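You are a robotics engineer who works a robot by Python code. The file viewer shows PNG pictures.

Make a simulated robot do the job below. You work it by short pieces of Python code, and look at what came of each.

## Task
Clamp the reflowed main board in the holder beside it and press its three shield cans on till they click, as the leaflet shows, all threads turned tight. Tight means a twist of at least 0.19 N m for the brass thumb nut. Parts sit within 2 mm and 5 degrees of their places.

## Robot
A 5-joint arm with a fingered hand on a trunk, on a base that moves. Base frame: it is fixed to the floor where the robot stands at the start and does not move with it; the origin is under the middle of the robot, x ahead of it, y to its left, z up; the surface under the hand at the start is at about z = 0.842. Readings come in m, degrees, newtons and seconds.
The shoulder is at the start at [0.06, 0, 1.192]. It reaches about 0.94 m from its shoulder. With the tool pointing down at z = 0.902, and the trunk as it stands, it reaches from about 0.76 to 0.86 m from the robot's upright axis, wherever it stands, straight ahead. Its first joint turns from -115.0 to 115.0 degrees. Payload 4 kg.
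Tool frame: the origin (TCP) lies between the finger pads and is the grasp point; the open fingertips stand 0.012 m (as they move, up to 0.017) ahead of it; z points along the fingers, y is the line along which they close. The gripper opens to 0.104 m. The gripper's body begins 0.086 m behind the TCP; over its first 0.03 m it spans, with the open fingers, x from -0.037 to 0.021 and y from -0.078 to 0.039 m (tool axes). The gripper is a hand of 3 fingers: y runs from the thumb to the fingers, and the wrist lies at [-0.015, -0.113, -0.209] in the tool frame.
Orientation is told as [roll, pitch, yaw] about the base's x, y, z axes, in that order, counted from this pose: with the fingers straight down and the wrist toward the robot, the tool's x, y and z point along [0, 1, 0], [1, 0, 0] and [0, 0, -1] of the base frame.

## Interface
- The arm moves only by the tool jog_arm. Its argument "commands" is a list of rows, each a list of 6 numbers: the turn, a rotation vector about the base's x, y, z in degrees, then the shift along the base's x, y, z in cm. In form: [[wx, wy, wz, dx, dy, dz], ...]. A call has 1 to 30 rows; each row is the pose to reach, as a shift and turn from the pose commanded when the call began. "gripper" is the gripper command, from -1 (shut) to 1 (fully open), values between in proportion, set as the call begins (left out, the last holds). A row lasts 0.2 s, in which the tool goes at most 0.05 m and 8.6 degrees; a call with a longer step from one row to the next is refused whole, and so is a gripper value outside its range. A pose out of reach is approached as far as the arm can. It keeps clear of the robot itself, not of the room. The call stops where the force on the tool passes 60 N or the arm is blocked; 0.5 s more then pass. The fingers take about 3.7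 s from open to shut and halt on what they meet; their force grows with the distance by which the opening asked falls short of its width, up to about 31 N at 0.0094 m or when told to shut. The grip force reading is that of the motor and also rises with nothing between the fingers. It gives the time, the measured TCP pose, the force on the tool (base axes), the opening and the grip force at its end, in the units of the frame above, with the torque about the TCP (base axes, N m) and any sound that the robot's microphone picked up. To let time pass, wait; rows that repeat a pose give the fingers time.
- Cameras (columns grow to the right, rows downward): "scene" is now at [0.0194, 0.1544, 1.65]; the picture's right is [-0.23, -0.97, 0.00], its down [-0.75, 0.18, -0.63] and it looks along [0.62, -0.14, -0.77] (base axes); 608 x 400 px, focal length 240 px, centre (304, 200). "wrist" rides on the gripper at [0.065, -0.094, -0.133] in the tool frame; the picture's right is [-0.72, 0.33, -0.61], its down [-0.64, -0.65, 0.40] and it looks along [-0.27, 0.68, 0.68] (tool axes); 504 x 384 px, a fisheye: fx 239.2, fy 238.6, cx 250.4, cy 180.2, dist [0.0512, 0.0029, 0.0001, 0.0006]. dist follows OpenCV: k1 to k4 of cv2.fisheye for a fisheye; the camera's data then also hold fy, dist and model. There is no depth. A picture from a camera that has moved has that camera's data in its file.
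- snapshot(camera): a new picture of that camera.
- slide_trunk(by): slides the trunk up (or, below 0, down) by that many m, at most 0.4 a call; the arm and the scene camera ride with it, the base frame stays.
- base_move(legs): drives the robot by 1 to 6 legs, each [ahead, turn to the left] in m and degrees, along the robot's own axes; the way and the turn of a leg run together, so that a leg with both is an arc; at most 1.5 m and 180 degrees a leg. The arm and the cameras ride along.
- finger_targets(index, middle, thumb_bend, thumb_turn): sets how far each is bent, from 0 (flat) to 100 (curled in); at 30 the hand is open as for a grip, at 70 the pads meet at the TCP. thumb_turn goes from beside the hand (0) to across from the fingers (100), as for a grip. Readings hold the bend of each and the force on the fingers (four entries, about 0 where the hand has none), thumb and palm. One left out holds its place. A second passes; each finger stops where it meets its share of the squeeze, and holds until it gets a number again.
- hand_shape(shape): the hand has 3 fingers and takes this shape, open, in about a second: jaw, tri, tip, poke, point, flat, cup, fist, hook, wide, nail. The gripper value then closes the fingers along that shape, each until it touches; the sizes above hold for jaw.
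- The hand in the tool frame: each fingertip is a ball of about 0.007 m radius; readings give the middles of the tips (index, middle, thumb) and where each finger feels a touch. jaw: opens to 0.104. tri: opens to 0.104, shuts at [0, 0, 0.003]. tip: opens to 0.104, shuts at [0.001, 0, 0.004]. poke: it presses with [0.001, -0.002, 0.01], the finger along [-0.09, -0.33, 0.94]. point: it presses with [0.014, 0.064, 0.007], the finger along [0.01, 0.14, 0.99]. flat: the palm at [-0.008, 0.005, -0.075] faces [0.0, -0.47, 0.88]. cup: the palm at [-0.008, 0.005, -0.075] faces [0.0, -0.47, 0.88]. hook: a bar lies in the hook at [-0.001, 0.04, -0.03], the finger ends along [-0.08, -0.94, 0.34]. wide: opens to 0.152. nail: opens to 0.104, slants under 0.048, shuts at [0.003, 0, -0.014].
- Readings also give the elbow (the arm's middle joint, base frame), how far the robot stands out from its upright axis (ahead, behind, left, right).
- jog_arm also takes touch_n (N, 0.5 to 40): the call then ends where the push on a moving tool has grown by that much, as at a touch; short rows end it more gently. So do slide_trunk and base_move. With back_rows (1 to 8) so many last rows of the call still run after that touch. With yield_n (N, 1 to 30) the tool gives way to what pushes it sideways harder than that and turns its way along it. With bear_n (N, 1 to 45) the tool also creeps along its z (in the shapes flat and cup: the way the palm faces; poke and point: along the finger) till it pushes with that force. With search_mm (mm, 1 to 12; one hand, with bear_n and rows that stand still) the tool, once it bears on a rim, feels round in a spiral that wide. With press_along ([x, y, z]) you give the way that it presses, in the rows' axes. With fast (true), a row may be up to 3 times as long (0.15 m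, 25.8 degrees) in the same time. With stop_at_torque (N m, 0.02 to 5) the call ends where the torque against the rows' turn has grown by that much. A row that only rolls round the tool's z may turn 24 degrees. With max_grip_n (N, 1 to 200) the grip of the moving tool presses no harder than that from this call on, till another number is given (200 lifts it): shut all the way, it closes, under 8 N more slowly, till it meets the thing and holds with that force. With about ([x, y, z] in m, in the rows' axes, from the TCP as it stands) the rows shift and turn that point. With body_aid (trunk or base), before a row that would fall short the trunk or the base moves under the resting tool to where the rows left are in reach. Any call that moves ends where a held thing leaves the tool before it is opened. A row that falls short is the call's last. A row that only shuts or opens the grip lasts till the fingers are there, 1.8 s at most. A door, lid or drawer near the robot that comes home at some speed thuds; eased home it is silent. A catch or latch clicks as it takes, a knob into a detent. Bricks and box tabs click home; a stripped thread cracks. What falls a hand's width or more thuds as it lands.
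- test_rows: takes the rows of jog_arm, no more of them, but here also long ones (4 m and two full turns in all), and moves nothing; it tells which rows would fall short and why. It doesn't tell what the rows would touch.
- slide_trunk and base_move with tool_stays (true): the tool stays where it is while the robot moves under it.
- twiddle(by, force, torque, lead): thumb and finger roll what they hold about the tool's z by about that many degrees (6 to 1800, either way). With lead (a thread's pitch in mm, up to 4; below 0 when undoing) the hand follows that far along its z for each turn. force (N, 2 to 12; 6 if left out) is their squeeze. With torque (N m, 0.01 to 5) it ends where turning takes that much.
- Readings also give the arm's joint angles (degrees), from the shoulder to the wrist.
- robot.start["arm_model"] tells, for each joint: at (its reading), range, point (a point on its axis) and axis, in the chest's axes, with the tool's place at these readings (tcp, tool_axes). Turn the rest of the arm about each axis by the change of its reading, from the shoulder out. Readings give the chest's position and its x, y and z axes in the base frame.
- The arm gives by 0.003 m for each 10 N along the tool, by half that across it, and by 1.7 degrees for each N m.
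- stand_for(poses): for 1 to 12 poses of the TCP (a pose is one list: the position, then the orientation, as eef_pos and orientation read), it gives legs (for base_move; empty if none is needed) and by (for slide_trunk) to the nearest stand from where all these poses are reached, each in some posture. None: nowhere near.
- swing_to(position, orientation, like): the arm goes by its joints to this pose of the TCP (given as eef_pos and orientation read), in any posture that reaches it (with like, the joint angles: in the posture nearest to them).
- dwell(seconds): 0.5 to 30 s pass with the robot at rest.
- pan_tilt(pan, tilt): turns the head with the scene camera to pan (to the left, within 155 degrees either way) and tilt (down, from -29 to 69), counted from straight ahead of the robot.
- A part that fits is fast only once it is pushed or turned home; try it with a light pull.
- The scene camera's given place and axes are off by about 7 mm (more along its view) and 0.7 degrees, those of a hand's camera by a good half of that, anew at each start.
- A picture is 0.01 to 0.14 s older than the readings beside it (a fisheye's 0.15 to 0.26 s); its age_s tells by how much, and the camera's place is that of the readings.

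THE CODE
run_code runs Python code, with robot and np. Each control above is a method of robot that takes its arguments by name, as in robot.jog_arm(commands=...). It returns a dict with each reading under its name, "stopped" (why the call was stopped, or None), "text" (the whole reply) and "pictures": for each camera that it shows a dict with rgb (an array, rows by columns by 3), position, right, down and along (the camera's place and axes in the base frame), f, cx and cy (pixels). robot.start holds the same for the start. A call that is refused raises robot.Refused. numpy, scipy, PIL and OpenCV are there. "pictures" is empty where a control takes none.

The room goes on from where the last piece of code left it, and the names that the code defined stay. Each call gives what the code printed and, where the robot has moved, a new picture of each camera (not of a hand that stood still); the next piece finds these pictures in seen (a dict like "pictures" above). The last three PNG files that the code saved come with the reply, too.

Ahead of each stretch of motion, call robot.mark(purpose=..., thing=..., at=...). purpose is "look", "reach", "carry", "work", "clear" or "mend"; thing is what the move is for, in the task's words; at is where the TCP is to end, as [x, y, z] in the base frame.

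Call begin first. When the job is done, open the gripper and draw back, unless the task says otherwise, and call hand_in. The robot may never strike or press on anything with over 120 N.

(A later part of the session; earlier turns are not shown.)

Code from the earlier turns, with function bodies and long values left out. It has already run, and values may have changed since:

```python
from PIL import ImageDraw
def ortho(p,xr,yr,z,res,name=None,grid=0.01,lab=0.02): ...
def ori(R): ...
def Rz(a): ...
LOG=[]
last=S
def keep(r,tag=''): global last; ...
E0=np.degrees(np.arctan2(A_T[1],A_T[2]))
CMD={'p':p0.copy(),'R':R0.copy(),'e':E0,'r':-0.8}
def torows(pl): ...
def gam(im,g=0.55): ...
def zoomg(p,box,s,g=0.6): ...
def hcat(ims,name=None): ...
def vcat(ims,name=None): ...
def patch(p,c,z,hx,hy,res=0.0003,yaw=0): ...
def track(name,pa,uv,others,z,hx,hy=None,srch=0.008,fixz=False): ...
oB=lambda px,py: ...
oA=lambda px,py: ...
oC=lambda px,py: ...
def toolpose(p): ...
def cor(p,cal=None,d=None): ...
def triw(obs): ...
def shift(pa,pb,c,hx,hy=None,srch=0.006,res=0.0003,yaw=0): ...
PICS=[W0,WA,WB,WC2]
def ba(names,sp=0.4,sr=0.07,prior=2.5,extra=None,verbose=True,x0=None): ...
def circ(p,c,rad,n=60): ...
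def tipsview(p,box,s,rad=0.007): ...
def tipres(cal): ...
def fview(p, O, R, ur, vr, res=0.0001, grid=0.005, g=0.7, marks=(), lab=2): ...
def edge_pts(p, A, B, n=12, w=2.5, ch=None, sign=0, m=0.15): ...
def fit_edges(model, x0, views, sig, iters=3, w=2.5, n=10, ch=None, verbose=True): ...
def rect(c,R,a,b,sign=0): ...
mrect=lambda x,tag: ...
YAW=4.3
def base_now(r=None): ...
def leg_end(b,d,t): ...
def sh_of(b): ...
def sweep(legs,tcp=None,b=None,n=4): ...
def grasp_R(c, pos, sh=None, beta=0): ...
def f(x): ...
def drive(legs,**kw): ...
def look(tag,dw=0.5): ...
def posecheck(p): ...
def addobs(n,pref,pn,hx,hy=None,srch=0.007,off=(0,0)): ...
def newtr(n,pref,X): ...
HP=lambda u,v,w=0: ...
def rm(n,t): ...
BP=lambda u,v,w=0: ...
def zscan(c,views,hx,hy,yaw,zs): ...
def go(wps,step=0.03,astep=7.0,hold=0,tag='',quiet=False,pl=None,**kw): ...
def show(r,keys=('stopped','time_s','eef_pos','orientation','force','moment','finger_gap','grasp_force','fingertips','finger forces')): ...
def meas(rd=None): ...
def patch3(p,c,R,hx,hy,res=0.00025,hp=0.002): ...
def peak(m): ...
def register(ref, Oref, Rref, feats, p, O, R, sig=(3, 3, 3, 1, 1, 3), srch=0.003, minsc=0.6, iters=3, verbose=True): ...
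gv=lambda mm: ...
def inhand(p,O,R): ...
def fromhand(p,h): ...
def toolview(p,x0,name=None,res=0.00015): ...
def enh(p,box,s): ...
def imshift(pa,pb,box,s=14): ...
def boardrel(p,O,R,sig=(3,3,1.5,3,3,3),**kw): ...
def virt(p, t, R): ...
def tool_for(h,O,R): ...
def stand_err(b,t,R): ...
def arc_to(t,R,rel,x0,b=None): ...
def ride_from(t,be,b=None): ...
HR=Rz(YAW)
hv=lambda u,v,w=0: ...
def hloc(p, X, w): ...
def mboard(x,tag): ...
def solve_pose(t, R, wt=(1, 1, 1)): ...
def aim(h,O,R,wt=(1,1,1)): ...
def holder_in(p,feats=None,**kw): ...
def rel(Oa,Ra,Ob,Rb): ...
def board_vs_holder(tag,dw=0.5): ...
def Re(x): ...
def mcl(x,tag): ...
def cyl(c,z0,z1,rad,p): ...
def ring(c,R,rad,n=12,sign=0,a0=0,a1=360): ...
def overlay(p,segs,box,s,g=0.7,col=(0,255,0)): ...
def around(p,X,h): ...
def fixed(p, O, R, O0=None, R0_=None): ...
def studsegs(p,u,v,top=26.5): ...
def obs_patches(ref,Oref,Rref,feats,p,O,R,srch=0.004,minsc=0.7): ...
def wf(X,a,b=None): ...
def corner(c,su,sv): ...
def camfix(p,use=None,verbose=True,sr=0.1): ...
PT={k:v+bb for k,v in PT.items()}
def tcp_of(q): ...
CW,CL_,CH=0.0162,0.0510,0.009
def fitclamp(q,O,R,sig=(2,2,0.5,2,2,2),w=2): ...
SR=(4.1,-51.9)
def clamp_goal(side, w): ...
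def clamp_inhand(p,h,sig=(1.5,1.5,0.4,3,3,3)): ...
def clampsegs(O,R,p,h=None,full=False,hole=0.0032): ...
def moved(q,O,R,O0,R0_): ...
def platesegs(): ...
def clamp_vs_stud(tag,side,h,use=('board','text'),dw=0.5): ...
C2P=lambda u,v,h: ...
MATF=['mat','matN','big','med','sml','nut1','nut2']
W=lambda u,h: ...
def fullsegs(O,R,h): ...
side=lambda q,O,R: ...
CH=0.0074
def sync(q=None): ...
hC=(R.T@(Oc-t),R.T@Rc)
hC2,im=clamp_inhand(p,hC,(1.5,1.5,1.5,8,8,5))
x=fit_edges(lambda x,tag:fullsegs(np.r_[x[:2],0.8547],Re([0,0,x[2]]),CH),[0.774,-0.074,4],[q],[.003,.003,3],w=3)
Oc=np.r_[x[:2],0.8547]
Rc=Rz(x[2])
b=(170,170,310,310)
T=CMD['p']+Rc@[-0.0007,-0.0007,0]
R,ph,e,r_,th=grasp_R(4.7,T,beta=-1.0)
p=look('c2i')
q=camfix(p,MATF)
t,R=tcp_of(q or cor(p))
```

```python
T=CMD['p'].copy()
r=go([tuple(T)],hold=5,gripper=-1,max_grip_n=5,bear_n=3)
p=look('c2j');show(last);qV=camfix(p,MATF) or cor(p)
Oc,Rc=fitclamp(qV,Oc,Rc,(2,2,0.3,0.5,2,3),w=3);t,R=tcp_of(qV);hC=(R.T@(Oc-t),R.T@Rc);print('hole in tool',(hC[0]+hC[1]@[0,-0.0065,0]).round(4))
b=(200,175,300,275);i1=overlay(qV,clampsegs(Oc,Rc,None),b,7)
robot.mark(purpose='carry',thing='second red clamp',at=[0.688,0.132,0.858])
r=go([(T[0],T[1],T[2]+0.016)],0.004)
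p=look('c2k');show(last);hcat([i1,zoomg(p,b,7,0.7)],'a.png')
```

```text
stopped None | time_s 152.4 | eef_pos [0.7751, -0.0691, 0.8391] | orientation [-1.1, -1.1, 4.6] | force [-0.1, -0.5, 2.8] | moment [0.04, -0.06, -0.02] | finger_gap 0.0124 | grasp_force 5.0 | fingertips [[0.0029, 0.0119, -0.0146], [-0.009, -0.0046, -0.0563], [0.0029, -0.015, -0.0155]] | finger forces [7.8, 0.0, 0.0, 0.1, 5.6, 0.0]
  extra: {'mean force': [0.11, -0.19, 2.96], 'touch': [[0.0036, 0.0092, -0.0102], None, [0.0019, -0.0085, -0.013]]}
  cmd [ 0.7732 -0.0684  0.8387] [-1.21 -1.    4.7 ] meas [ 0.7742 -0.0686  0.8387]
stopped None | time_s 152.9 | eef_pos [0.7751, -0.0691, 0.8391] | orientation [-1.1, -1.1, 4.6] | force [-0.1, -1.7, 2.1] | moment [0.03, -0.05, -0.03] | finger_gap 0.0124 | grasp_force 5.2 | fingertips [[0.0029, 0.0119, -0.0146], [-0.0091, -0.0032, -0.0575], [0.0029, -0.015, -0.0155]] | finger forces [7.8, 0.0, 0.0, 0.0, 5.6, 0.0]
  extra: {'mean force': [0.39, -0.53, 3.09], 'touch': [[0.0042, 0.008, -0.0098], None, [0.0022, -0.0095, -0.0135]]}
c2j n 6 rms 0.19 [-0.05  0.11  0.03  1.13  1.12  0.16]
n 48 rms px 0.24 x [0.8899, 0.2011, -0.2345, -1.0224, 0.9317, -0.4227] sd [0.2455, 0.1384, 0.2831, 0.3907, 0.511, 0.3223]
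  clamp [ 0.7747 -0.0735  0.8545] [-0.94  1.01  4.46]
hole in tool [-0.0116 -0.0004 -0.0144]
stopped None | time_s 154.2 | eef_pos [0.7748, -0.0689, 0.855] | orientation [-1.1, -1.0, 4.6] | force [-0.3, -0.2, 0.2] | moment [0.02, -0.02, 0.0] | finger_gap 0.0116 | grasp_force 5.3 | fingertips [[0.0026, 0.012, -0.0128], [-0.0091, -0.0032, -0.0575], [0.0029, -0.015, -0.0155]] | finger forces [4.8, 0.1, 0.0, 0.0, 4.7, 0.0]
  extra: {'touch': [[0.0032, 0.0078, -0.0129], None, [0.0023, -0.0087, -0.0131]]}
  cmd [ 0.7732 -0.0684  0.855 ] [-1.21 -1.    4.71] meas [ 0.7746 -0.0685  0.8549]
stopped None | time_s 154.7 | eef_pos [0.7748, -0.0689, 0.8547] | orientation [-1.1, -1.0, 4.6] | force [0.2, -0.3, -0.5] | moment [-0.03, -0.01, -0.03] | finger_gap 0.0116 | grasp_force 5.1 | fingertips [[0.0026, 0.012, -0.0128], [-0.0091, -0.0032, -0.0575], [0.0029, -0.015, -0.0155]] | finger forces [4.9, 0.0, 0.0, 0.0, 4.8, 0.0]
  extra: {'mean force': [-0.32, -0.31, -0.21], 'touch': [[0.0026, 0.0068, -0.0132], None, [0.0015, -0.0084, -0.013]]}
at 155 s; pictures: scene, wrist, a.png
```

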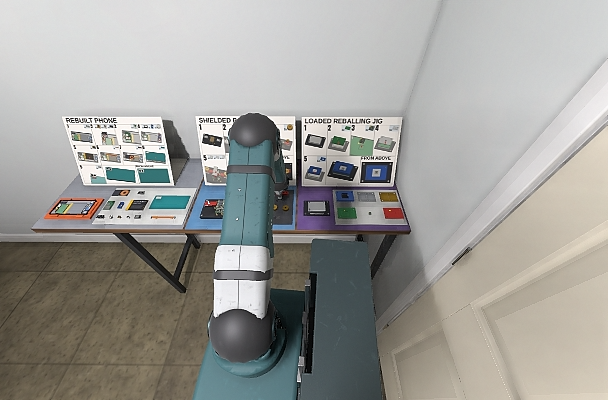

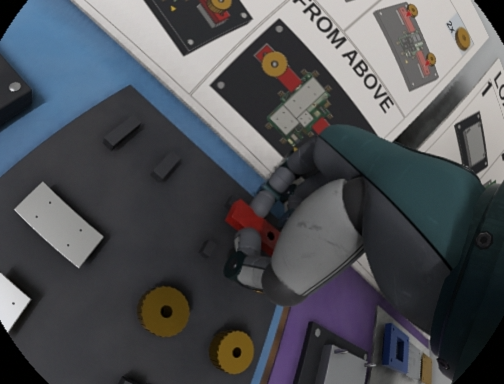

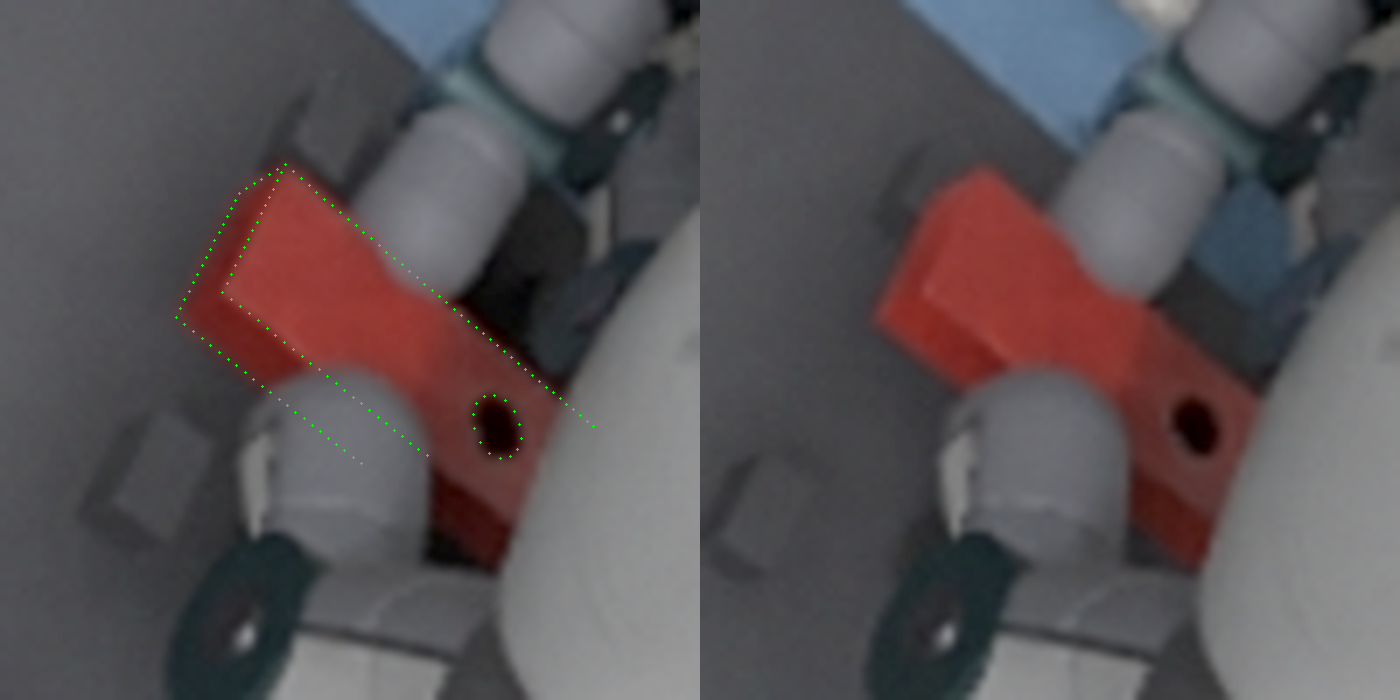

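```python
def clampsegs(O,R,p,h=None,full=False,hole=0.0032):
    h=h or CH;P=lambda u,v,w=0:O+R@[u,v,w];a=CW/2;b=CL_/2;RC=(1,0,0);K=(1,-.6,-.4)
    s=[(P(a,b),P(a,0.015),1,K,5),(P(a,0.001),P(a,-0.010),1,K,5),(P(-a,0.014,-h),P(-a,b,-h),1,K,5),(P(-a,-0.015,-h),P(-a,-0.007,-h),1,K,3),(P(-a,b,-h),P(a,b,-h),1,K,6),(P(a,b,-h),P(a,b),1,K,2)]
    s+=[(P(-a,0.015),P(-a,b),1,RC,5),(P(-a,-0.013),P(-a,-0.003),1,RC,4),(P(-a,b),P(a,b),0,RC,6)]
    return s+[(x[0],x[1],-1,RC,1) for x in ring(P(0,-0.0065),R,hole,14)]
Oc,Rc=fitclamp(qV,np.r_[Oc[:2],0.8546],Rz(4.5),(2,2,0.2,0.2,0.3,3));t,R=tcp_of(qV);hC=(R.T@(Oc-t),R.T@Rc)
hC2,im=clamp_inhand(p,hC,(1,1,0.3,1.5,1.5,2))
tP,RP=tool_for(hC2,*clamp_goal('R',1));print(tP,ori(RP))
legs,be=arc_to(tP,RP,-88,[0.2,0]);rd=ride_from([tP[0],tP[1],0.897],be);sweep(legs,rd,n=2)
r=go([(CMD['p'][0]-0.005,CMD['p'][1],0.875),(0.74,-0.073,0.893),tuple(rd)],0.016)
if not r['stopped']:
    r=drive(legs);print(stand_err(base_now(),tP,RP))
    sync();t,e,r_=aim(hC2,*clamp_goal('R',28))
    r=go([(*t,e,r_)],0.006)
    q,Oc,Rc=clamp_vs_stud('c2l','R',hC2,('board','hold'))
    b=(110,150,310,350);overlay(q,clampsegs(Oc,Rc,None)+studsegs(q,*SR,22.5),b,5).save('b.png')
```

```text
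n 55 rms px 0.21 x [-0.1308, 0.0962, 0.0084, -0.345, -0.0238, 0.2404] sd [0.1433, 0.0921, 0.1686, 0.3192, 0.2442, 0.2722]
  clamp [ 0.7746 -0.0734  0.8546] [-0.35  0.    4.74]
n 54 rms px 0.28 x [-0.1415, 0.1869, 0.0677, -0.7421, 2.4837, -0.0013] sd [0.1884, 0.1122, 0.225, 0.3783, 0.3935, 0.3179]
  clamp [ 0.7744 -0.0732  0.8547] [-0.88  2.54  4.73]
[0.68865335 0.130571   0.85747414] [-0.22332389 -3.4152228   4.09561898]
arc [0.196 2.189] end [1.7600e-01 2.1000e-02 9.1822e+01] err,rel,rho [  0.    -88.      0.391]
base [ 1.7800e-01 -7.7000e-02  9.0728e+01] tcp [0.693 0.023 0.897] leg 0.825 edge 0.412
base [1.7600e-01 2.1000e-02 9.1822e+01] tcp [0.689 0.131 0.897] leg 0.743 edge 0.407
stopped None | time_s 156.8 | eef_pos [0.6958, -0.0868, 0.8973] | orientation [-1.2, -1.1, 3.3] | force [-0.1, 0.0, -1.0] | moment [0.0, 0.0, 0.03] | finger_gap 0.0106 | grasp_force 5.3 | fingertips [[0.0026, 0.012, -0.0128], [-0.0091, -0.0032, -0.0575], [0.0029, -0.015, -0.0155]] | finger forces [4.8, 0.1, 0.1, 0.0, 4.8, 0.0]
  extra: {'touch': [[0.0026, 0.0074, -0.0121], None, [0.0024, -0.009, -0.0143]]}
  cmd [ 0.6949 -0.0852  0.897 ] [-1.21 -1.    3.32] meas [ 0.6959 -0.0858  0.8973]
stopped None | time_s 158.8 | eef_pos [0.6897, 0.134, 0.8975] | orientation [-1.2, -1.0, 5.6] | force [0.4, 0.3, 0.0] | moment [0.04, -0.02, -0.01] | finger_gap 0.0106 | grasp_force 5.1 | fingertips [[0.0026, 0.012, -0.0128], [-0.0091, -0.0032, -0.0575], [0.0029, -0.015, -0.0155]] | finger forces [4.8, 0.0, 0.0, 0.0, 4.8, 0.1]
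  extra: {'touch': [[0.002, 0.0072, -0.012], None, [0.0025, -0.0093, -0.0148]]}
  base [1.761e-01 2.440e-02 9.200e+01] planned [1.76000e-01 2.13000e-02 9.18222e+01] [0.1759, 0.0243, 92.0] [0.1761, 0.0244, 1.1917] cmd [0.6884 0.1353 0.897 ] [-1.21 -1.    5.68]
(np.float64(-0.45793956255101875), np.float64(-88.63572871987463), np.float64(0.390951819887078))
aim [0.6887 0.1305 0.8845] 40.41 -0.6 err [-0.17 -0.01 -0.13]
stopped None | time_s 159.9 | eef_pos [0.6884, 0.1304, 0.8842] | orientation [-0.4, -3.3, 4.0] | force [-0.3, -0.2, 0.0] | moment [-0.02, -0.03, 0.0] | finger_gap 0.0106 | grasp_force 5.1 | fingertips [[0.0026, 0.012, -0.0128], [-0.0091, -0.0032, -0.0575], [0.0029, -0.015, -0.0155]] | finger forces [4.8, 0.0, 0.1, 0.1, 4.8, 0.0]
  extra: {'touch': [[0.0011, 0.0071, -0.0124], None, [0.0019, -0.0092, -0.0142]]}
  cmd [0.6887 0.1305 0.8845] [-0.39 -3.41  3.97] meas [0.6885 0.1313 0.8844]
c2l n 16 rms 0.22 [-0.    0.   -0.04  0.75 -0.25 -0.93]
hole (grip) (array([  4.09, -51.32,  35.34]), array([-0.14,  0.19, -0.12]))
n 52 rms px 0.24 x [-0.8195, -0.2783, -0.9084, 0.383, -1.2069, -1.7308] sd [0.2782, 0.1471, 0.3124, 0.3851, 0.4772, 0.3237]
  clamp [0.6867 0.126  0.8981] [ 0.17 -1.03  2.45]
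hole (fit) (array([  3.05, -51.53,  34.4 ]), array([ 0.17, -1.03, -1.85])) stud (4.1, -51.9) mean force [-0.38, -0.14, -0.22]
at 160 s; pictures: scene, wrist, a.png, b.png
```

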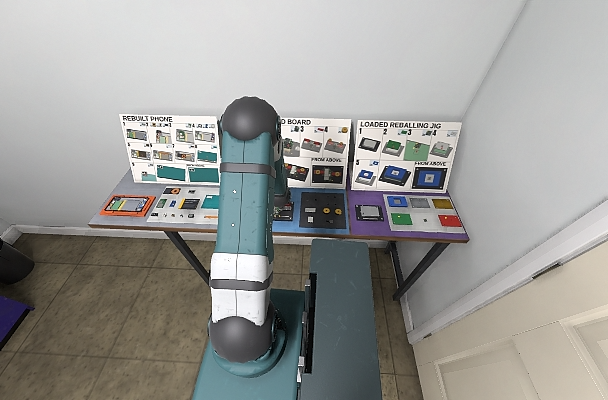

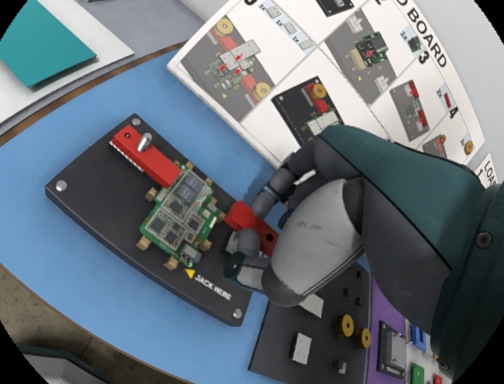

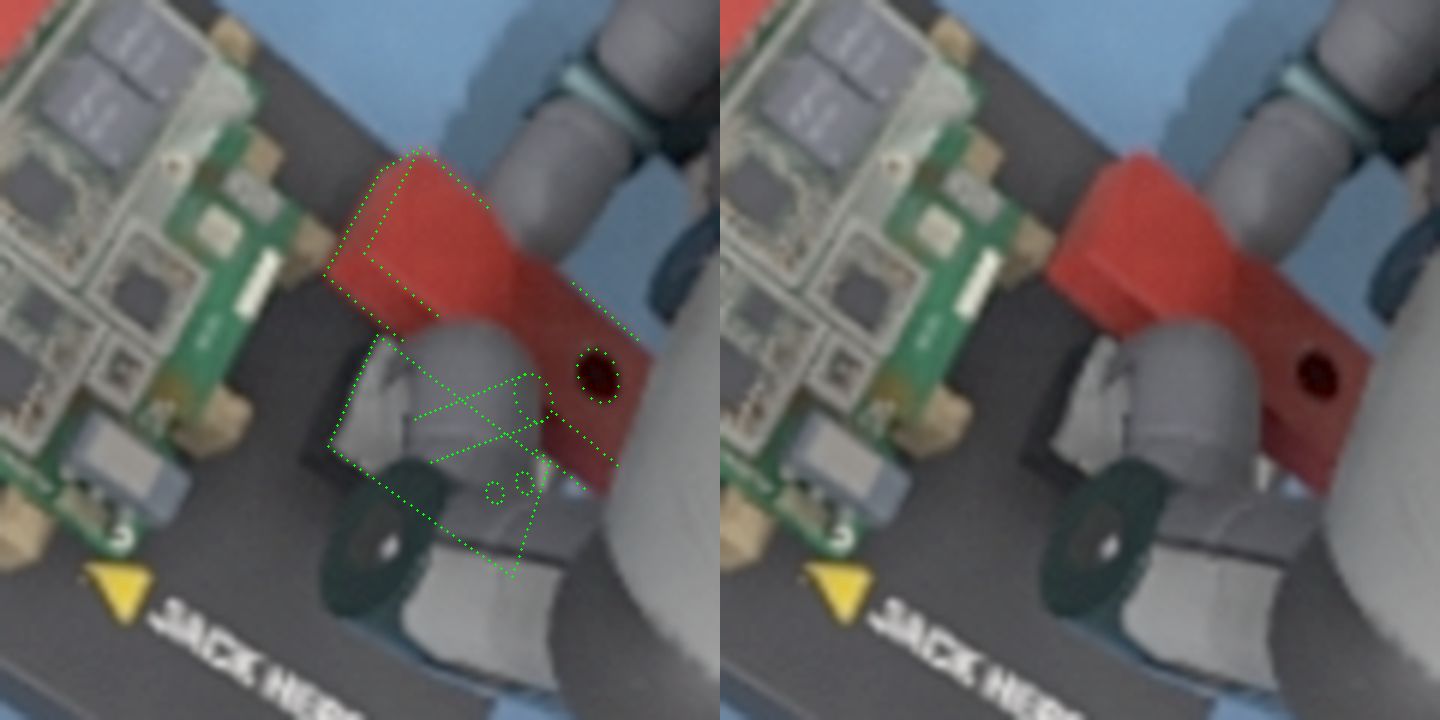

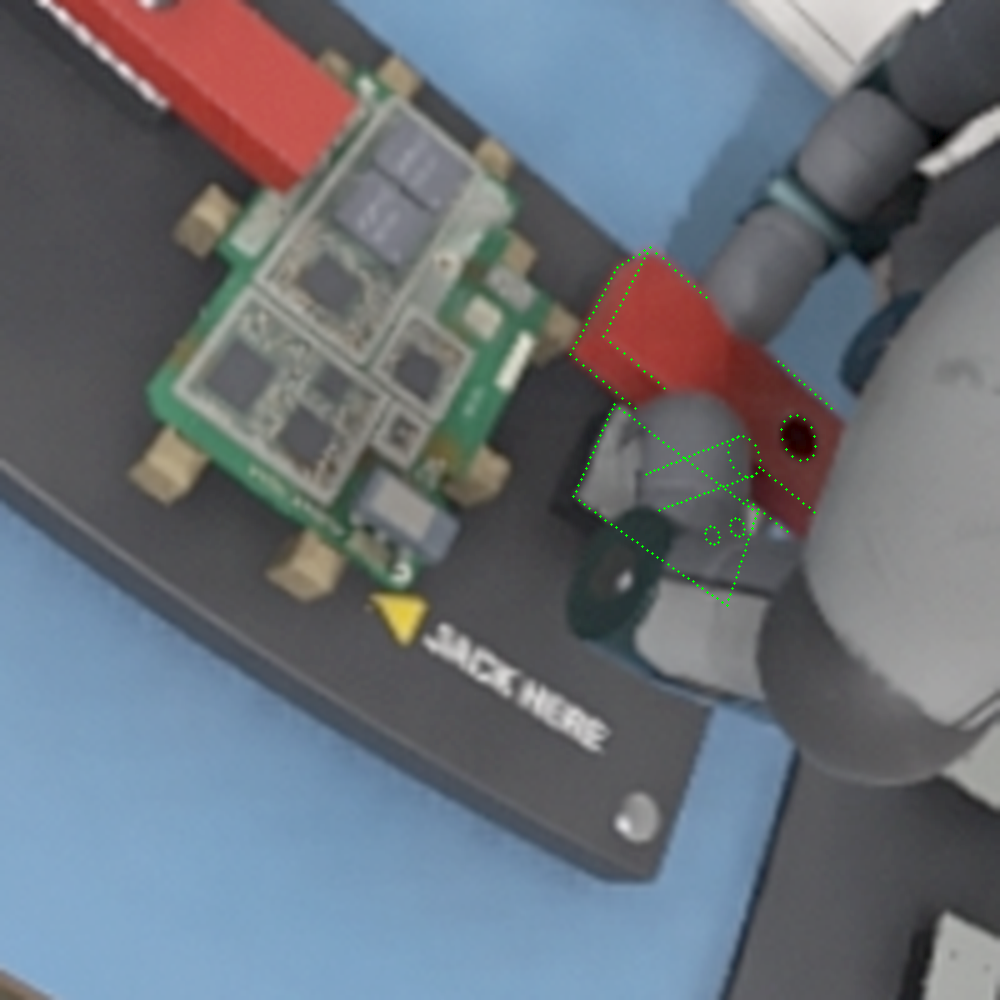

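```python
hC2=(lambda t,R:(R.T@(Oc-t),R.T@Rc))(*tcp_of(q))
T=CMD['p']+HR@[0.0009,-0.0003,0];z0=meas()[0][2]
r=go([(T[0],T[1],T[2]-0.0015,CMD['e']-0.6,CMD['r']-0.8),(T[0],T[1],T[2]-0.009)],0.0006,touch_n=1.8)
print('went down',z0-meas()[0][2])
q,Oc,Rc=clamp_vs_stud('c2m','R',hC2,('board','hold'))
```

```text
stopped stopped in row 12: the force on the tool changed by as much as was asked; the commanded pose now lies on the row's line, as far along as the tool got | time_s 163.2 | eef_pos [0.6896, 0.1291, 0.8791] | orientation [-0.9, -2.7, 4.5] | force [-0.1, 0.0, 1.0] | moment [-0.01, -0.03, -0.01] | finger_gap 0.0119 | grasp_force 5.1 | fingertips [[0.0023, 0.012, -0.0136], [-0.0091, -0.0032, -0.0575], [0.0029, -0.015, -0.0155]] | finger forces [5.8, 0.0, 0.0, 0.0, 6.9, 0.1]
  extra: {'touch': [[0.0015, 0.007, -0.0117], None, [0.003, -0.0087, -0.0128]]}
  cmd [0.6896 0.1303 0.8792] [-0.9  -2.81  4.59] meas [0.6892 0.1301 0.8792]
went down 0.004675399575922556
c2m n 16 rms 0.21 [-0.02 -0.   -0.05  0.04 -0.81  0.03]
hole (grip) (array([  3.67, -52.55,  29.53]), array([-0.25, -0.47, -1.32]))
n 53 rms px 0.35 x [0.9691, -0.1715, 0.6258, -1.5219, 1.0362, 0.2927] sd [0.3047, 0.1776, 0.3619, 0.4731, 0.5643, 0.3783]
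  clamp [0.6883 0.1249 0.8938] [-1.71  0.65  3.28]
hole (fit) (array([  4.66, -52.79,  30.32]), array([-1.71,  0.65, -1.02])) stud (4.1, -51.9) mean force [-0.2, 0.44, 0.02]
at 164 s; pictures: scene, wrist, a.png
```

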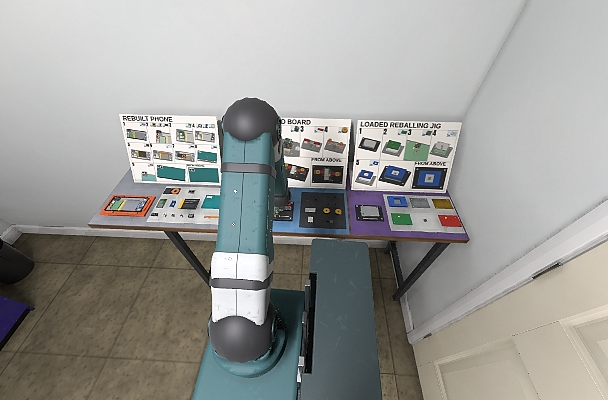

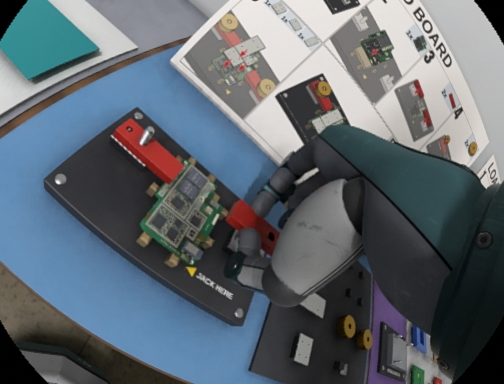

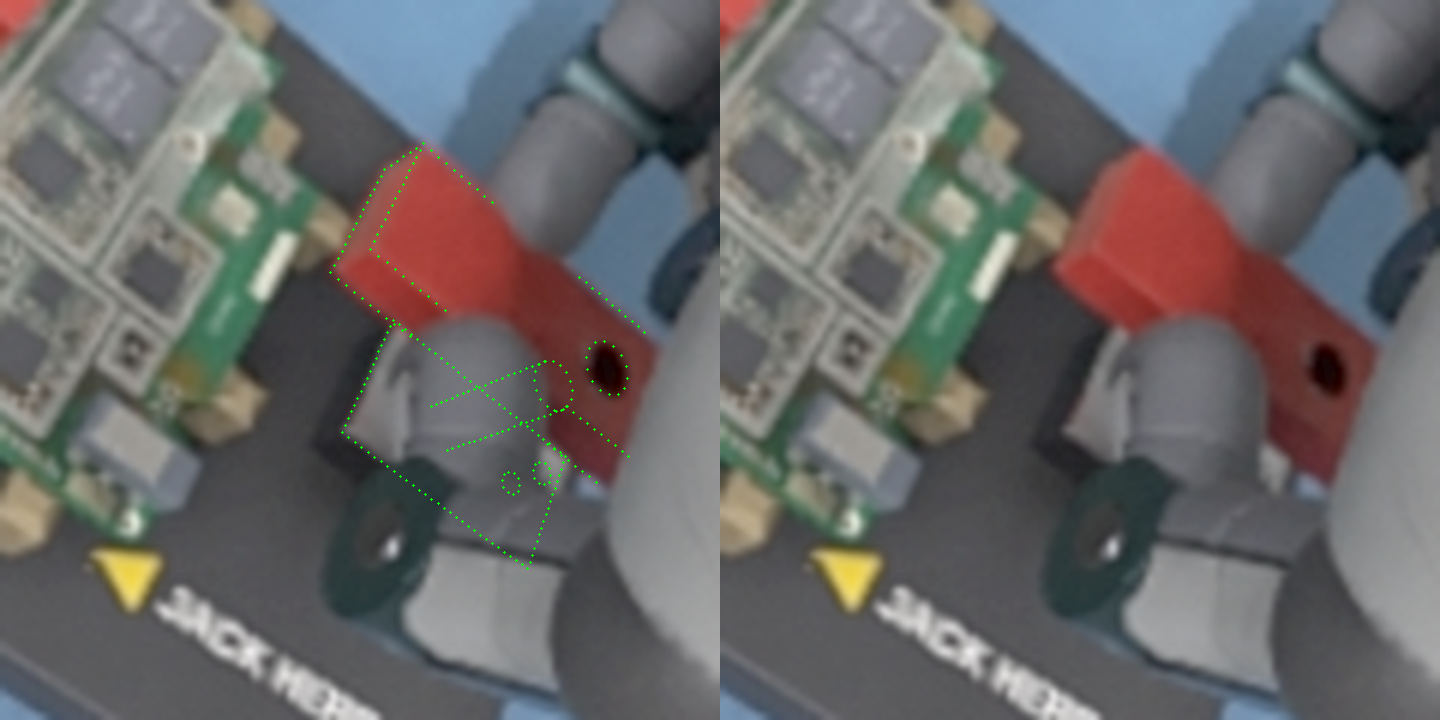

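```python
T=CMD['p']+HR@[-0.0005,0.0011,0];z0=meas()[0][2]
r=go([tuple(T)],0.0003,hold=4,bear_n=1.5,press_along=[0,0,-1])
print('went down',z0-meas()[0][2])
q,Oc,Rc=clamp_vs_stud('c2n','R',hC2,('board','hold'))
```

```text
stopped None | time_s 165.8 | eef_pos [0.6896, 0.1315, 0.8758] | orientation [-0.8, -2.7, 4.6] | force [1.1, -0.4, -0.2] | moment [-0.02, -0.02, 0.0] | finger_gap 0.012 | grasp_force 4.7 | fingertips [[0.0023, 0.012, -0.0136], [-0.0091, -0.0032, -0.0575], [0.0018, -0.0149, -0.0145]] | finger forces [5.9, 0.0, 0.0, 0.0, 6.9, 0.0]
  extra: {'mean force': [0.03, 0.0, -0.29], 'touch': [[0.0022, 0.0068, -0.0113], None, [0.0021, -0.0096, -0.0126]]}
  cmd [0.689  0.1314 0.8751] [-0.9  -2.81  4.71] meas [0.6887 0.132  0.8751]
went down 0.003329782871691278
c2n n 16 rms 0.24 [-0.01  0.   -0.03  0.88  0.53 -1.91]
hole (grip) (array([  3.08, -51.47,  25.48]), array([-0.24, -0.52, -1.33]))
n 54 rms px 0.33 x [0.2739, 0.0049, 1.6989, -0.5936, 0.9015, 1.6275] sd [0.3108, 0.162, 0.3702, 0.4169, 0.4675, 0.338]
  clamp [0.6869 0.1261 0.8908] [-0.78  0.41  4.6 ]
hole (fit) (array([  3.54, -51.49,  27.24]), array([-0.78,  0.41,  0.3 ])) stud (4.1, -51.9) mean force [0.22, 0.06, 0.0]
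at 166 s; pictures: scene, wrist, a.png
```

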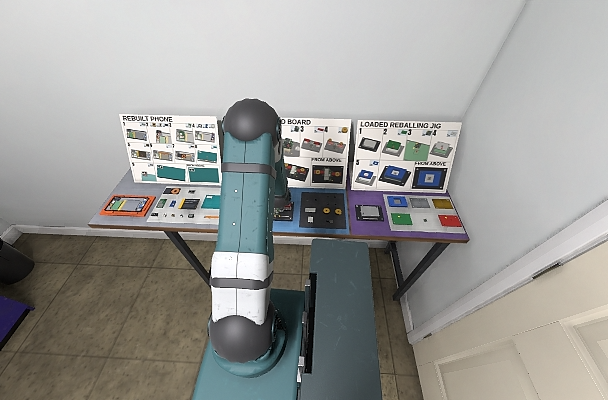

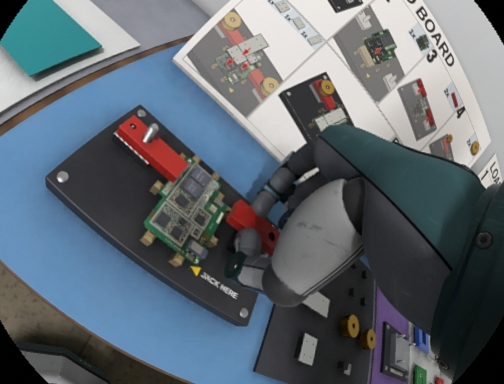

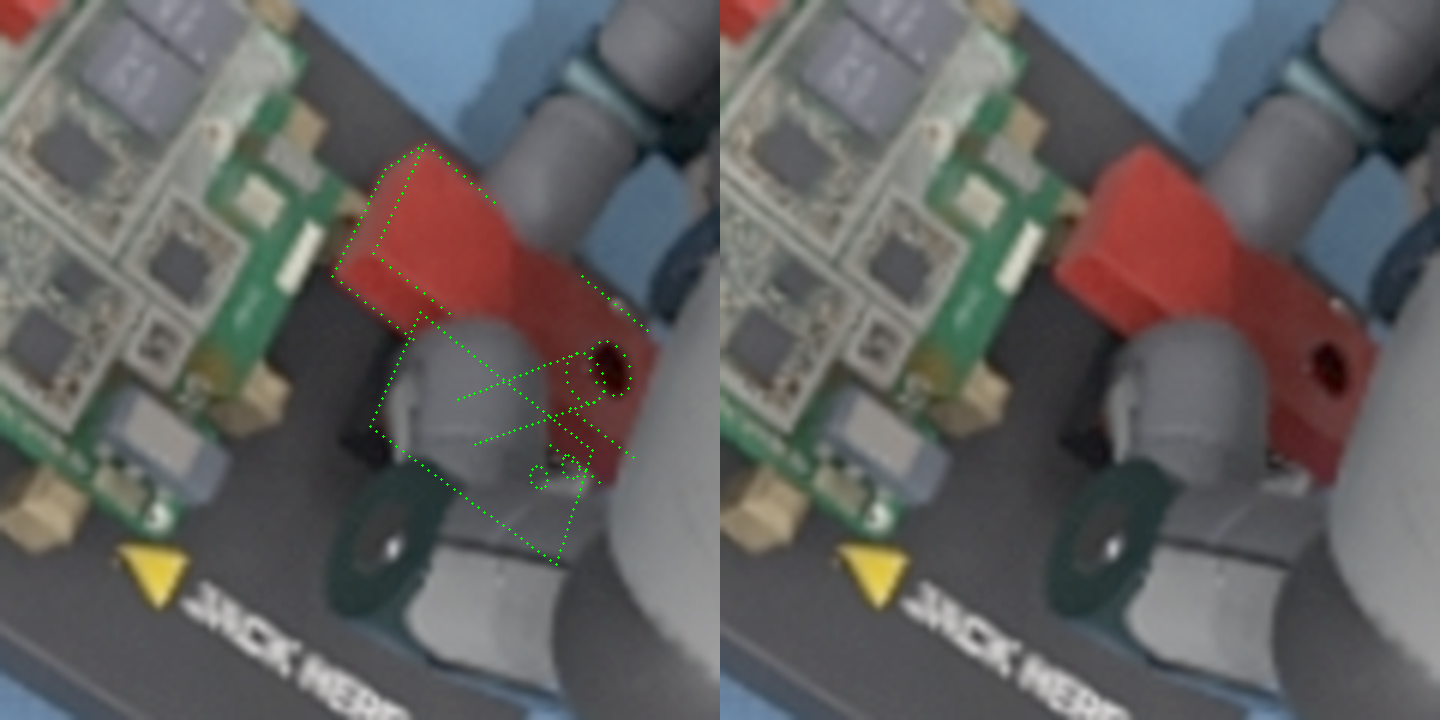

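```python
T=CMD['p']+HR@[0.0003,-0.0003,0];z0=meas()[0][2]
r=go([(T[0],T[1],T[2]-0.009)],0.0015,touch_n=2.5,quiet=True)
if not r['stopped']: r=go([(T[0],T[1],T[2]-0.0205)],0.0008,touch_n=2.5)
print('went down',z0-meas()[0][2],r['stopped'])
q,Oc,Rc=clamp_vs_stud('c2o','R',hC2,('board','hold'))
```

```text
stopped stopped in row 14: the force on the tool changed by as much as was asked; the commanded pose now lies on the row's line, as far along as the tool got | time_s 171.3 | eef_pos [0.6889, 0.1317, 0.8572] | orientation [-0.8, -2.7, 4.6] | force [-0.1, 0.5, 0.7] | moment [0.0, 0.01, -0.03] | finger_gap 0.0125 | grasp_force 4.9 | fingertips [[0.0023, 0.012, -0.0136], [-0.0091, -0.0032, -0.0575], [0.0019, -0.0135, -0.0152]] | finger forces [6.0, 0.0, 0.0, 0.0, 9.2, 0.0]
  extra: {'touch': [[0.0028, 0.0066, -0.0126], None, [0.003, -0.0087, -0.0138]]}
  cmd [0.6893 0.1311 0.8574] [-0.9  -2.81  4.68] meas [0.6889 0.1315 0.8574]
went down 0.01775271183562399 stopped in row 14: the force on the tool changed by as much as was asked; the commanded pose now lies on the row's line, as far along as the tool got
c2o n 12 rms 0.28 [ 0.03 -0.04 -0.06  0.88 -0.04  0.12]
hole (grip) (array([  3.38, -52.21,   7.74]), array([-0.24, -0.49, -1.31]))
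n 33 rms px 0.38 x [-0.313, -0.041, 2.0187, 0.9879, 1.8555, -0.0624] sd [0.6021, 0.2393, 0.7161, 0.5643, 0.6115, 0.5203]
  clamp [0.6867 0.1253 0.8734] [0.85 1.31 2.94]
hole (fit) (array([  3.06, -52.23,   9.64]), array([ 0.85,  1.31, -1.36])) stud (4.1, -51.9) mean force [-0.56, 0.57, 0.8]
at 172 s; pictures: scene, wrist, a.png
```

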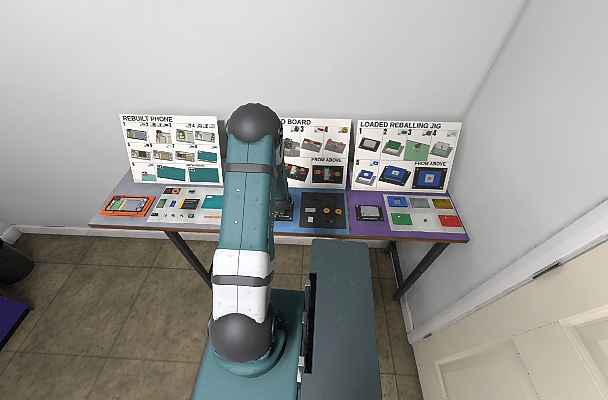

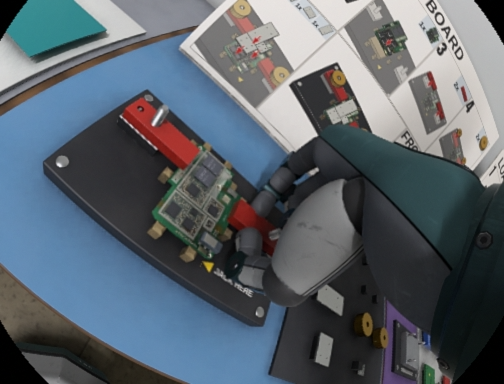

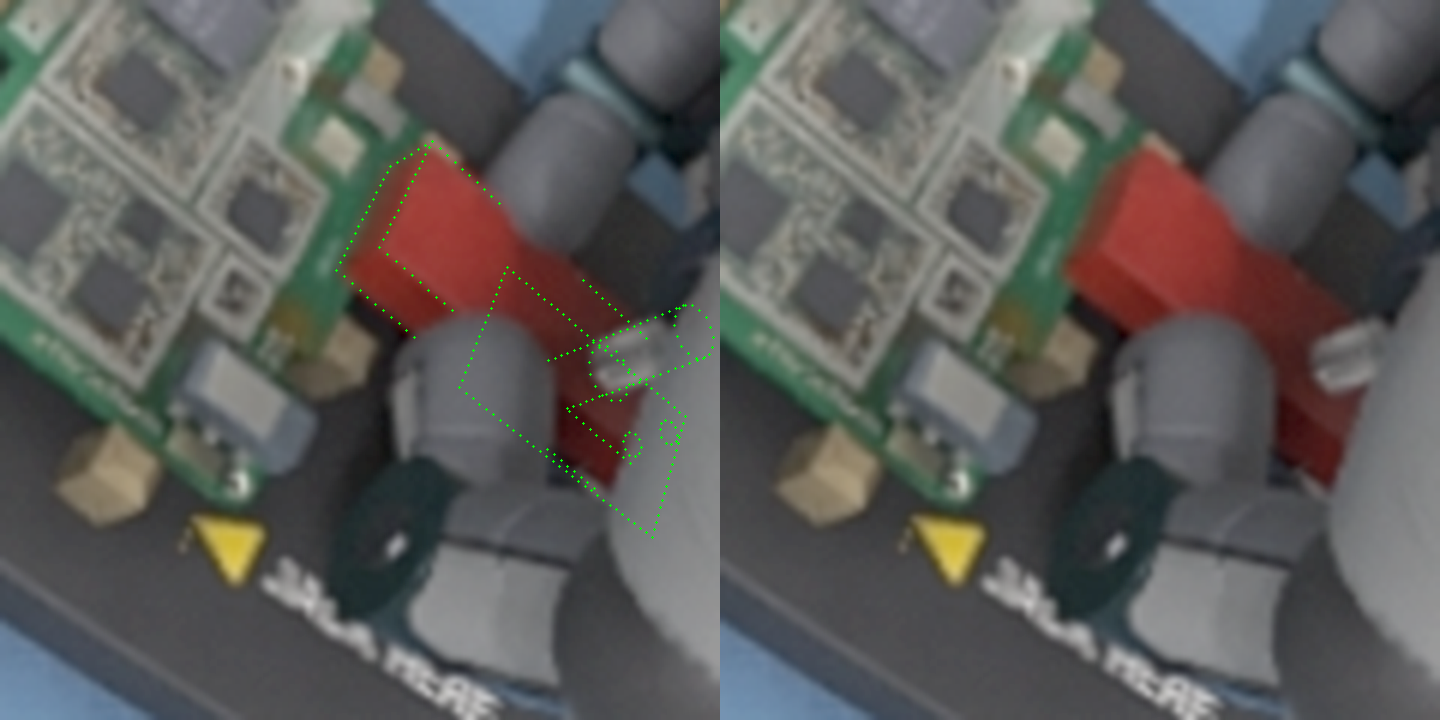

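```python
robot.mark(purpose='clear',thing='second red clamp',at=[0.69,0.10,0.90])
T=CMD['p'].copy()
r=go([tuple(T)],gripper=gv(30),quiet=True)
r=go([(T[0],T[1],0.880),(0.697,0.110,0.895,E0,0),(0.705,0.07,0.90)],0.012)
p=look('n0');q=camfix(p,['board','hold'])
b=(60,90,290,320);overlay(q,fullsegs(*clamp_goal('R',1.3),CH)+rect(clamp_goal('L',1.3)[0],YAW,CW,CL_),b,4).save('a.png')
N1=PT['nut1'].copy();N2=PT['nut2'].copy()
robot.mark(purpose='reach',thing='brass thumb nut',at=(N1-[0,0,0.002]).round(4).tolist())
r=go([(N1[0],N1[1],0.89,E0,0)],0.025,quiet=True)
keep(robot.hand_shape(shape='tip'))
r=go([(N1[0],N1[1],0.89)],gripper=gv(36),quiet=True)
r=go([(N1[0],N1[1],0.882)],0.004)
p=look('n1');q=camfix(p,MATF);qn1=q
t,R=tcp_of(q);print(t,meas()[0],'tcp-nut',((t-N1)*1000).round(1))
segs=ring(N1,0,0.013,40)+ring(N1-[0,0,0.009],0,0.013,40)+ring(N2,0,0.013,40)+ring(N2-[0,0,0.009],0,0.013,40)+ring(N1,0,0.003,12)+ring(N2,0,0.003,12)
q2=camfix([p for p in PICS if p['tag']=='V'][0],MATF);q3=camfix([p for p in PICS if p['tag']=='c2o'][0],['board','hold','med'])
hcat([overlay(q,segs,around(q,N1,35),6),overlay(q2,segs,around(q2,N2,35),6),overlay(q3,segs,around(q3,N1,35),6)],'b.png')
```

```text
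stopped None | time_s 175.3 | eef_pos [0.7053, 0.0707, 0.9] | orientation [0.1, 0.1, -3.1] | force [0.2, 0.8, 0.6] | moment [0.02, 0.01, 0.01] | finger_gap 0.0298 | grasp_force 0.1 | fingertips [[0.0024, 0.0213, -0.0138], [-0.009, -0.0036, -0.0473], [0.0033, -0.023, -0.0152]] | finger forces [0.1, 0.0, 0.0, 0.0, 0.0, 0.0]
  cmd [0.705 0.07  0.9  ] [ 0.    0.   -3.12] meas [0.7054 0.071  0.9007]
n0 n 15 rms 0.20 [ 0.28  0.01  0.01  0.16 -0.15 -0.04]
stopped None | time_s 180.9 | eef_pos [0.6982, -0.0487, 0.8822] | orientation [0.1, 0.2, -16.1] | force [0.1, 0.1, 0.3] | moment [0.0, -0.02, 0.04] | finger_gap 0.0321 | grasp_force 0.0 | fingertips [[0.0011, 0.0244, 0.005], [-0.0088, -0.0043, -0.0479], [-0.0008, -0.0266, 0.003]] | finger forces [0.0, 0.0, 0.1, 0.0, 0.0, 0.1]
  cmd [ 0.6989 -0.0488  0.882 ] [  0.     0.   -15.82] meas [ 0.6994 -0.0488  0.8829]
n1 n 10 rms 0.20 [0.05 0.01 0.12 1.03 0.37 0.13]
[ 0.69858878 -0.04911827  0.88302093] [ 0.69909069 -0.04873532  0.88270671] tcp-nut [-0.3 -0.4 21.3]
V n 10 rms 0.37 [-0.    0.19 -0.01  1.54 -0.16 -0.13]
c2o n 16 rms 0.27 [ 0.05 -0.03 -0.01  0.91 -0.16  0.11]
at 181 s; pictures: scene, wrist, a.png, b.png
```

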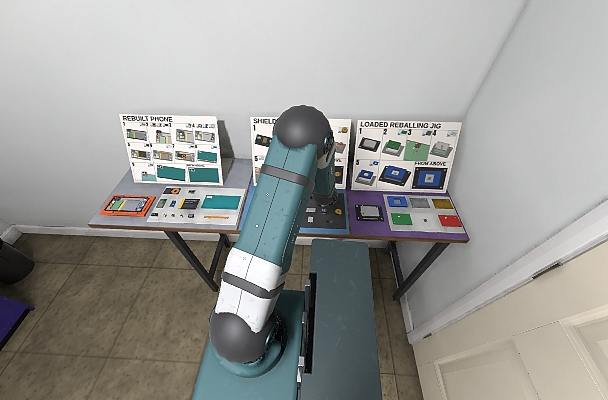

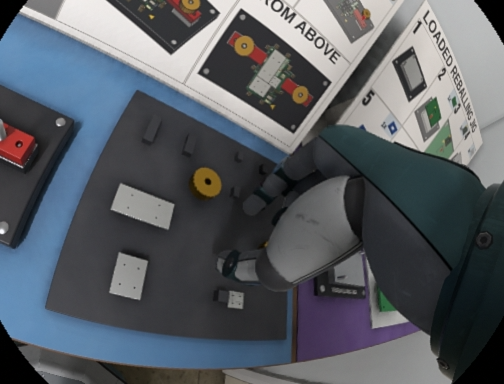

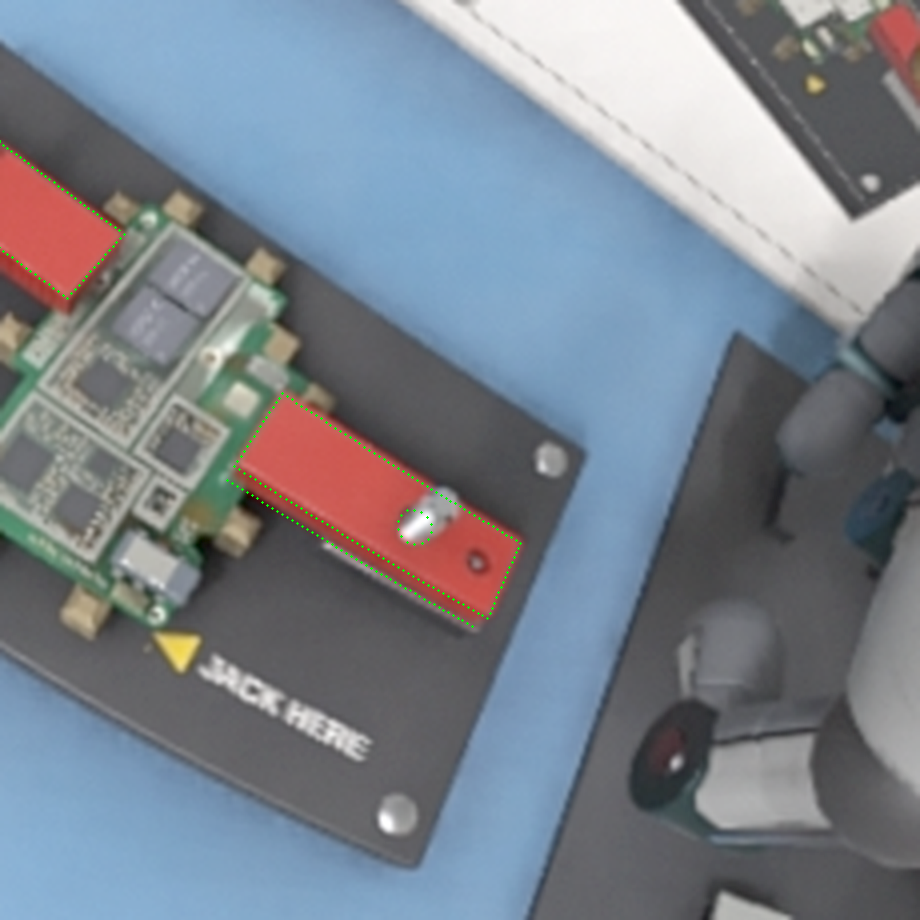

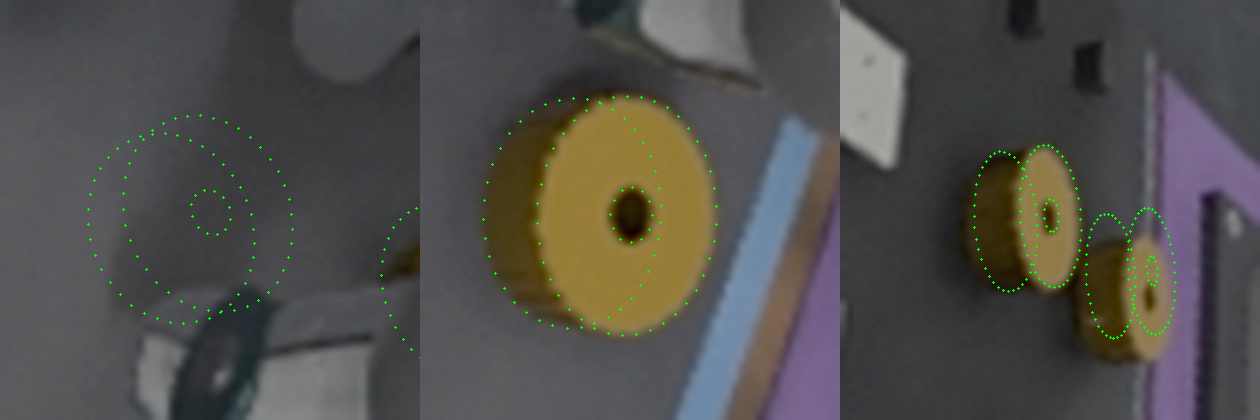

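```python
for tg,l in LOG[-8:]: print(l['time_s'],l['eef_pos'],l['orientation'],l['force'],l['finger forces'],l['finger_gap'],l['joint angles'],l['chest position'],l['text'].split('head pan')[1].replace('\n',' | '))
PB={p['tag']:p for p in PICS}
ims=[]
for tg in('c2h','c2i','c2k','c2l','n0','n1'):
    im=gam(ortho(cor(PB[tg]),(0.63,0.80),(-0.14,0.03),0.8617,0.0004,None,0.02,0.04),0.6);ImageDraw.Draw(im).text((200,400),tg,fill=(255,255,255));ims.append(im)
vcat([hcat(ims[:3]),hcat(ims[3:])],'a.png')
zoomg(PB['n0'],(200,150,504,384),3).save('b.png')
```

```text
173.1 [0.6902, 0.1304, 0.8597] [-0.9, -3.0, 4.7] [-2.2, 1.2, 7.2] [0.0, 6.8, 0.0, 0.0, 0.0, 0.0] 0.0298 [88.4, 46.5, 0.0, 119.6, 0.0, -26.0, -1.4] [0.1762, 0.0238, 1.1916] , tilt: [-85.0, 50.0]
175.3 [0.7053, 0.0707, 0.9] [0.1, 0.1, -3.1] [0.2, 0.8, 0.6] [0.1, 0.0, 0.0, 0.0, 0.0, 0.0] 0.0298 [95.0, 40.7, 0.0, 117.3, 0.0, -15.0, 0.1] [0.1769, 0.0239, 1.1922] , tilt: [-85.0, 50.0]
175.8 [0.7052, 0.0707, 0.8999] [0.1, 0.0, -3.3] [0.4, -0.3, -0.3] [0.0, 0.1, 0.0, 0.1, 0.0, 0.0] 0.0298 [95.0, 40.7, 0.0, 117.3, 0.0, -15.0, 0.1] [0.1769, 0.024, 1.1922] , tilt: [-85.0, 50.0]
177.2 [0.6995, -0.0481, 0.8897] [0.2, 0.2, -16.1] [0.4, 0.4, 0.4] [0.0, 0.1, 0.0, 0.0, 0.0, 0.0] 0.0298 [107.7, 43.3, 0.0, 114.6, 0.0, -14.7, 0.4] [0.1769, 0.0237, 1.1922] , tilt: [-85.0, 50.0]
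178.2 [0.6992, -0.0496, 0.8891] [0.1, 0.1, -16.1] [0.7, 0.0, 0.0] [0.0, 0.0, 0.1, 0.1, 0.1, 0.0] 0.0905 [107.8, 43.3, 0.0, 114.6, 0.0, -14.8, 0.2] [0.1769, 0.024, 1.1922] , tilt: [-85.0, 50.0]
180.2 [0.6992, -0.0496, 0.889] [0.1, 0.1, -16.1] [0.5, -1.1, -0.8] [0.0, 0.1, 0.0, 0.0, 0.0, 0.1] 0.0324 [107.8, 43.3, 0.0, 114.6, 0.0, -14.8, 0.2] [0.1769, 0.024, 1.1922] , tilt: [-85.0, 50.0]
180.9 [0.6982, -0.0487, 0.8822] [0.1, 0.2, -16.1] [0.1, 0.1, 0.3] [0.0, 0.0, 0.1, 0.0, 0.0, 0.1] 0.0321 [107.8, 44.3, 0.0, 114.2, 0.0, -15.4, 0.2] [0.1769, 0.024, 1.1922] , tilt: [-85.0, 50.0]
181.4 [0.6982, -0.0487, 0.8822] [0.1, 0.1, -16.1] [-1.3, -1.0, 0.6] [0.0, 0.0, 0.0, 0.0, 0.0, 0.1] 0.0321 [107.8, 44.3, 0.0, 114.3, 0.0, -15.5, 0.2] [0.1769, 0.024, 1.1922] , tilt: [-85.0, 50.0]
at 181 s; pictures: a.png, b.png
```

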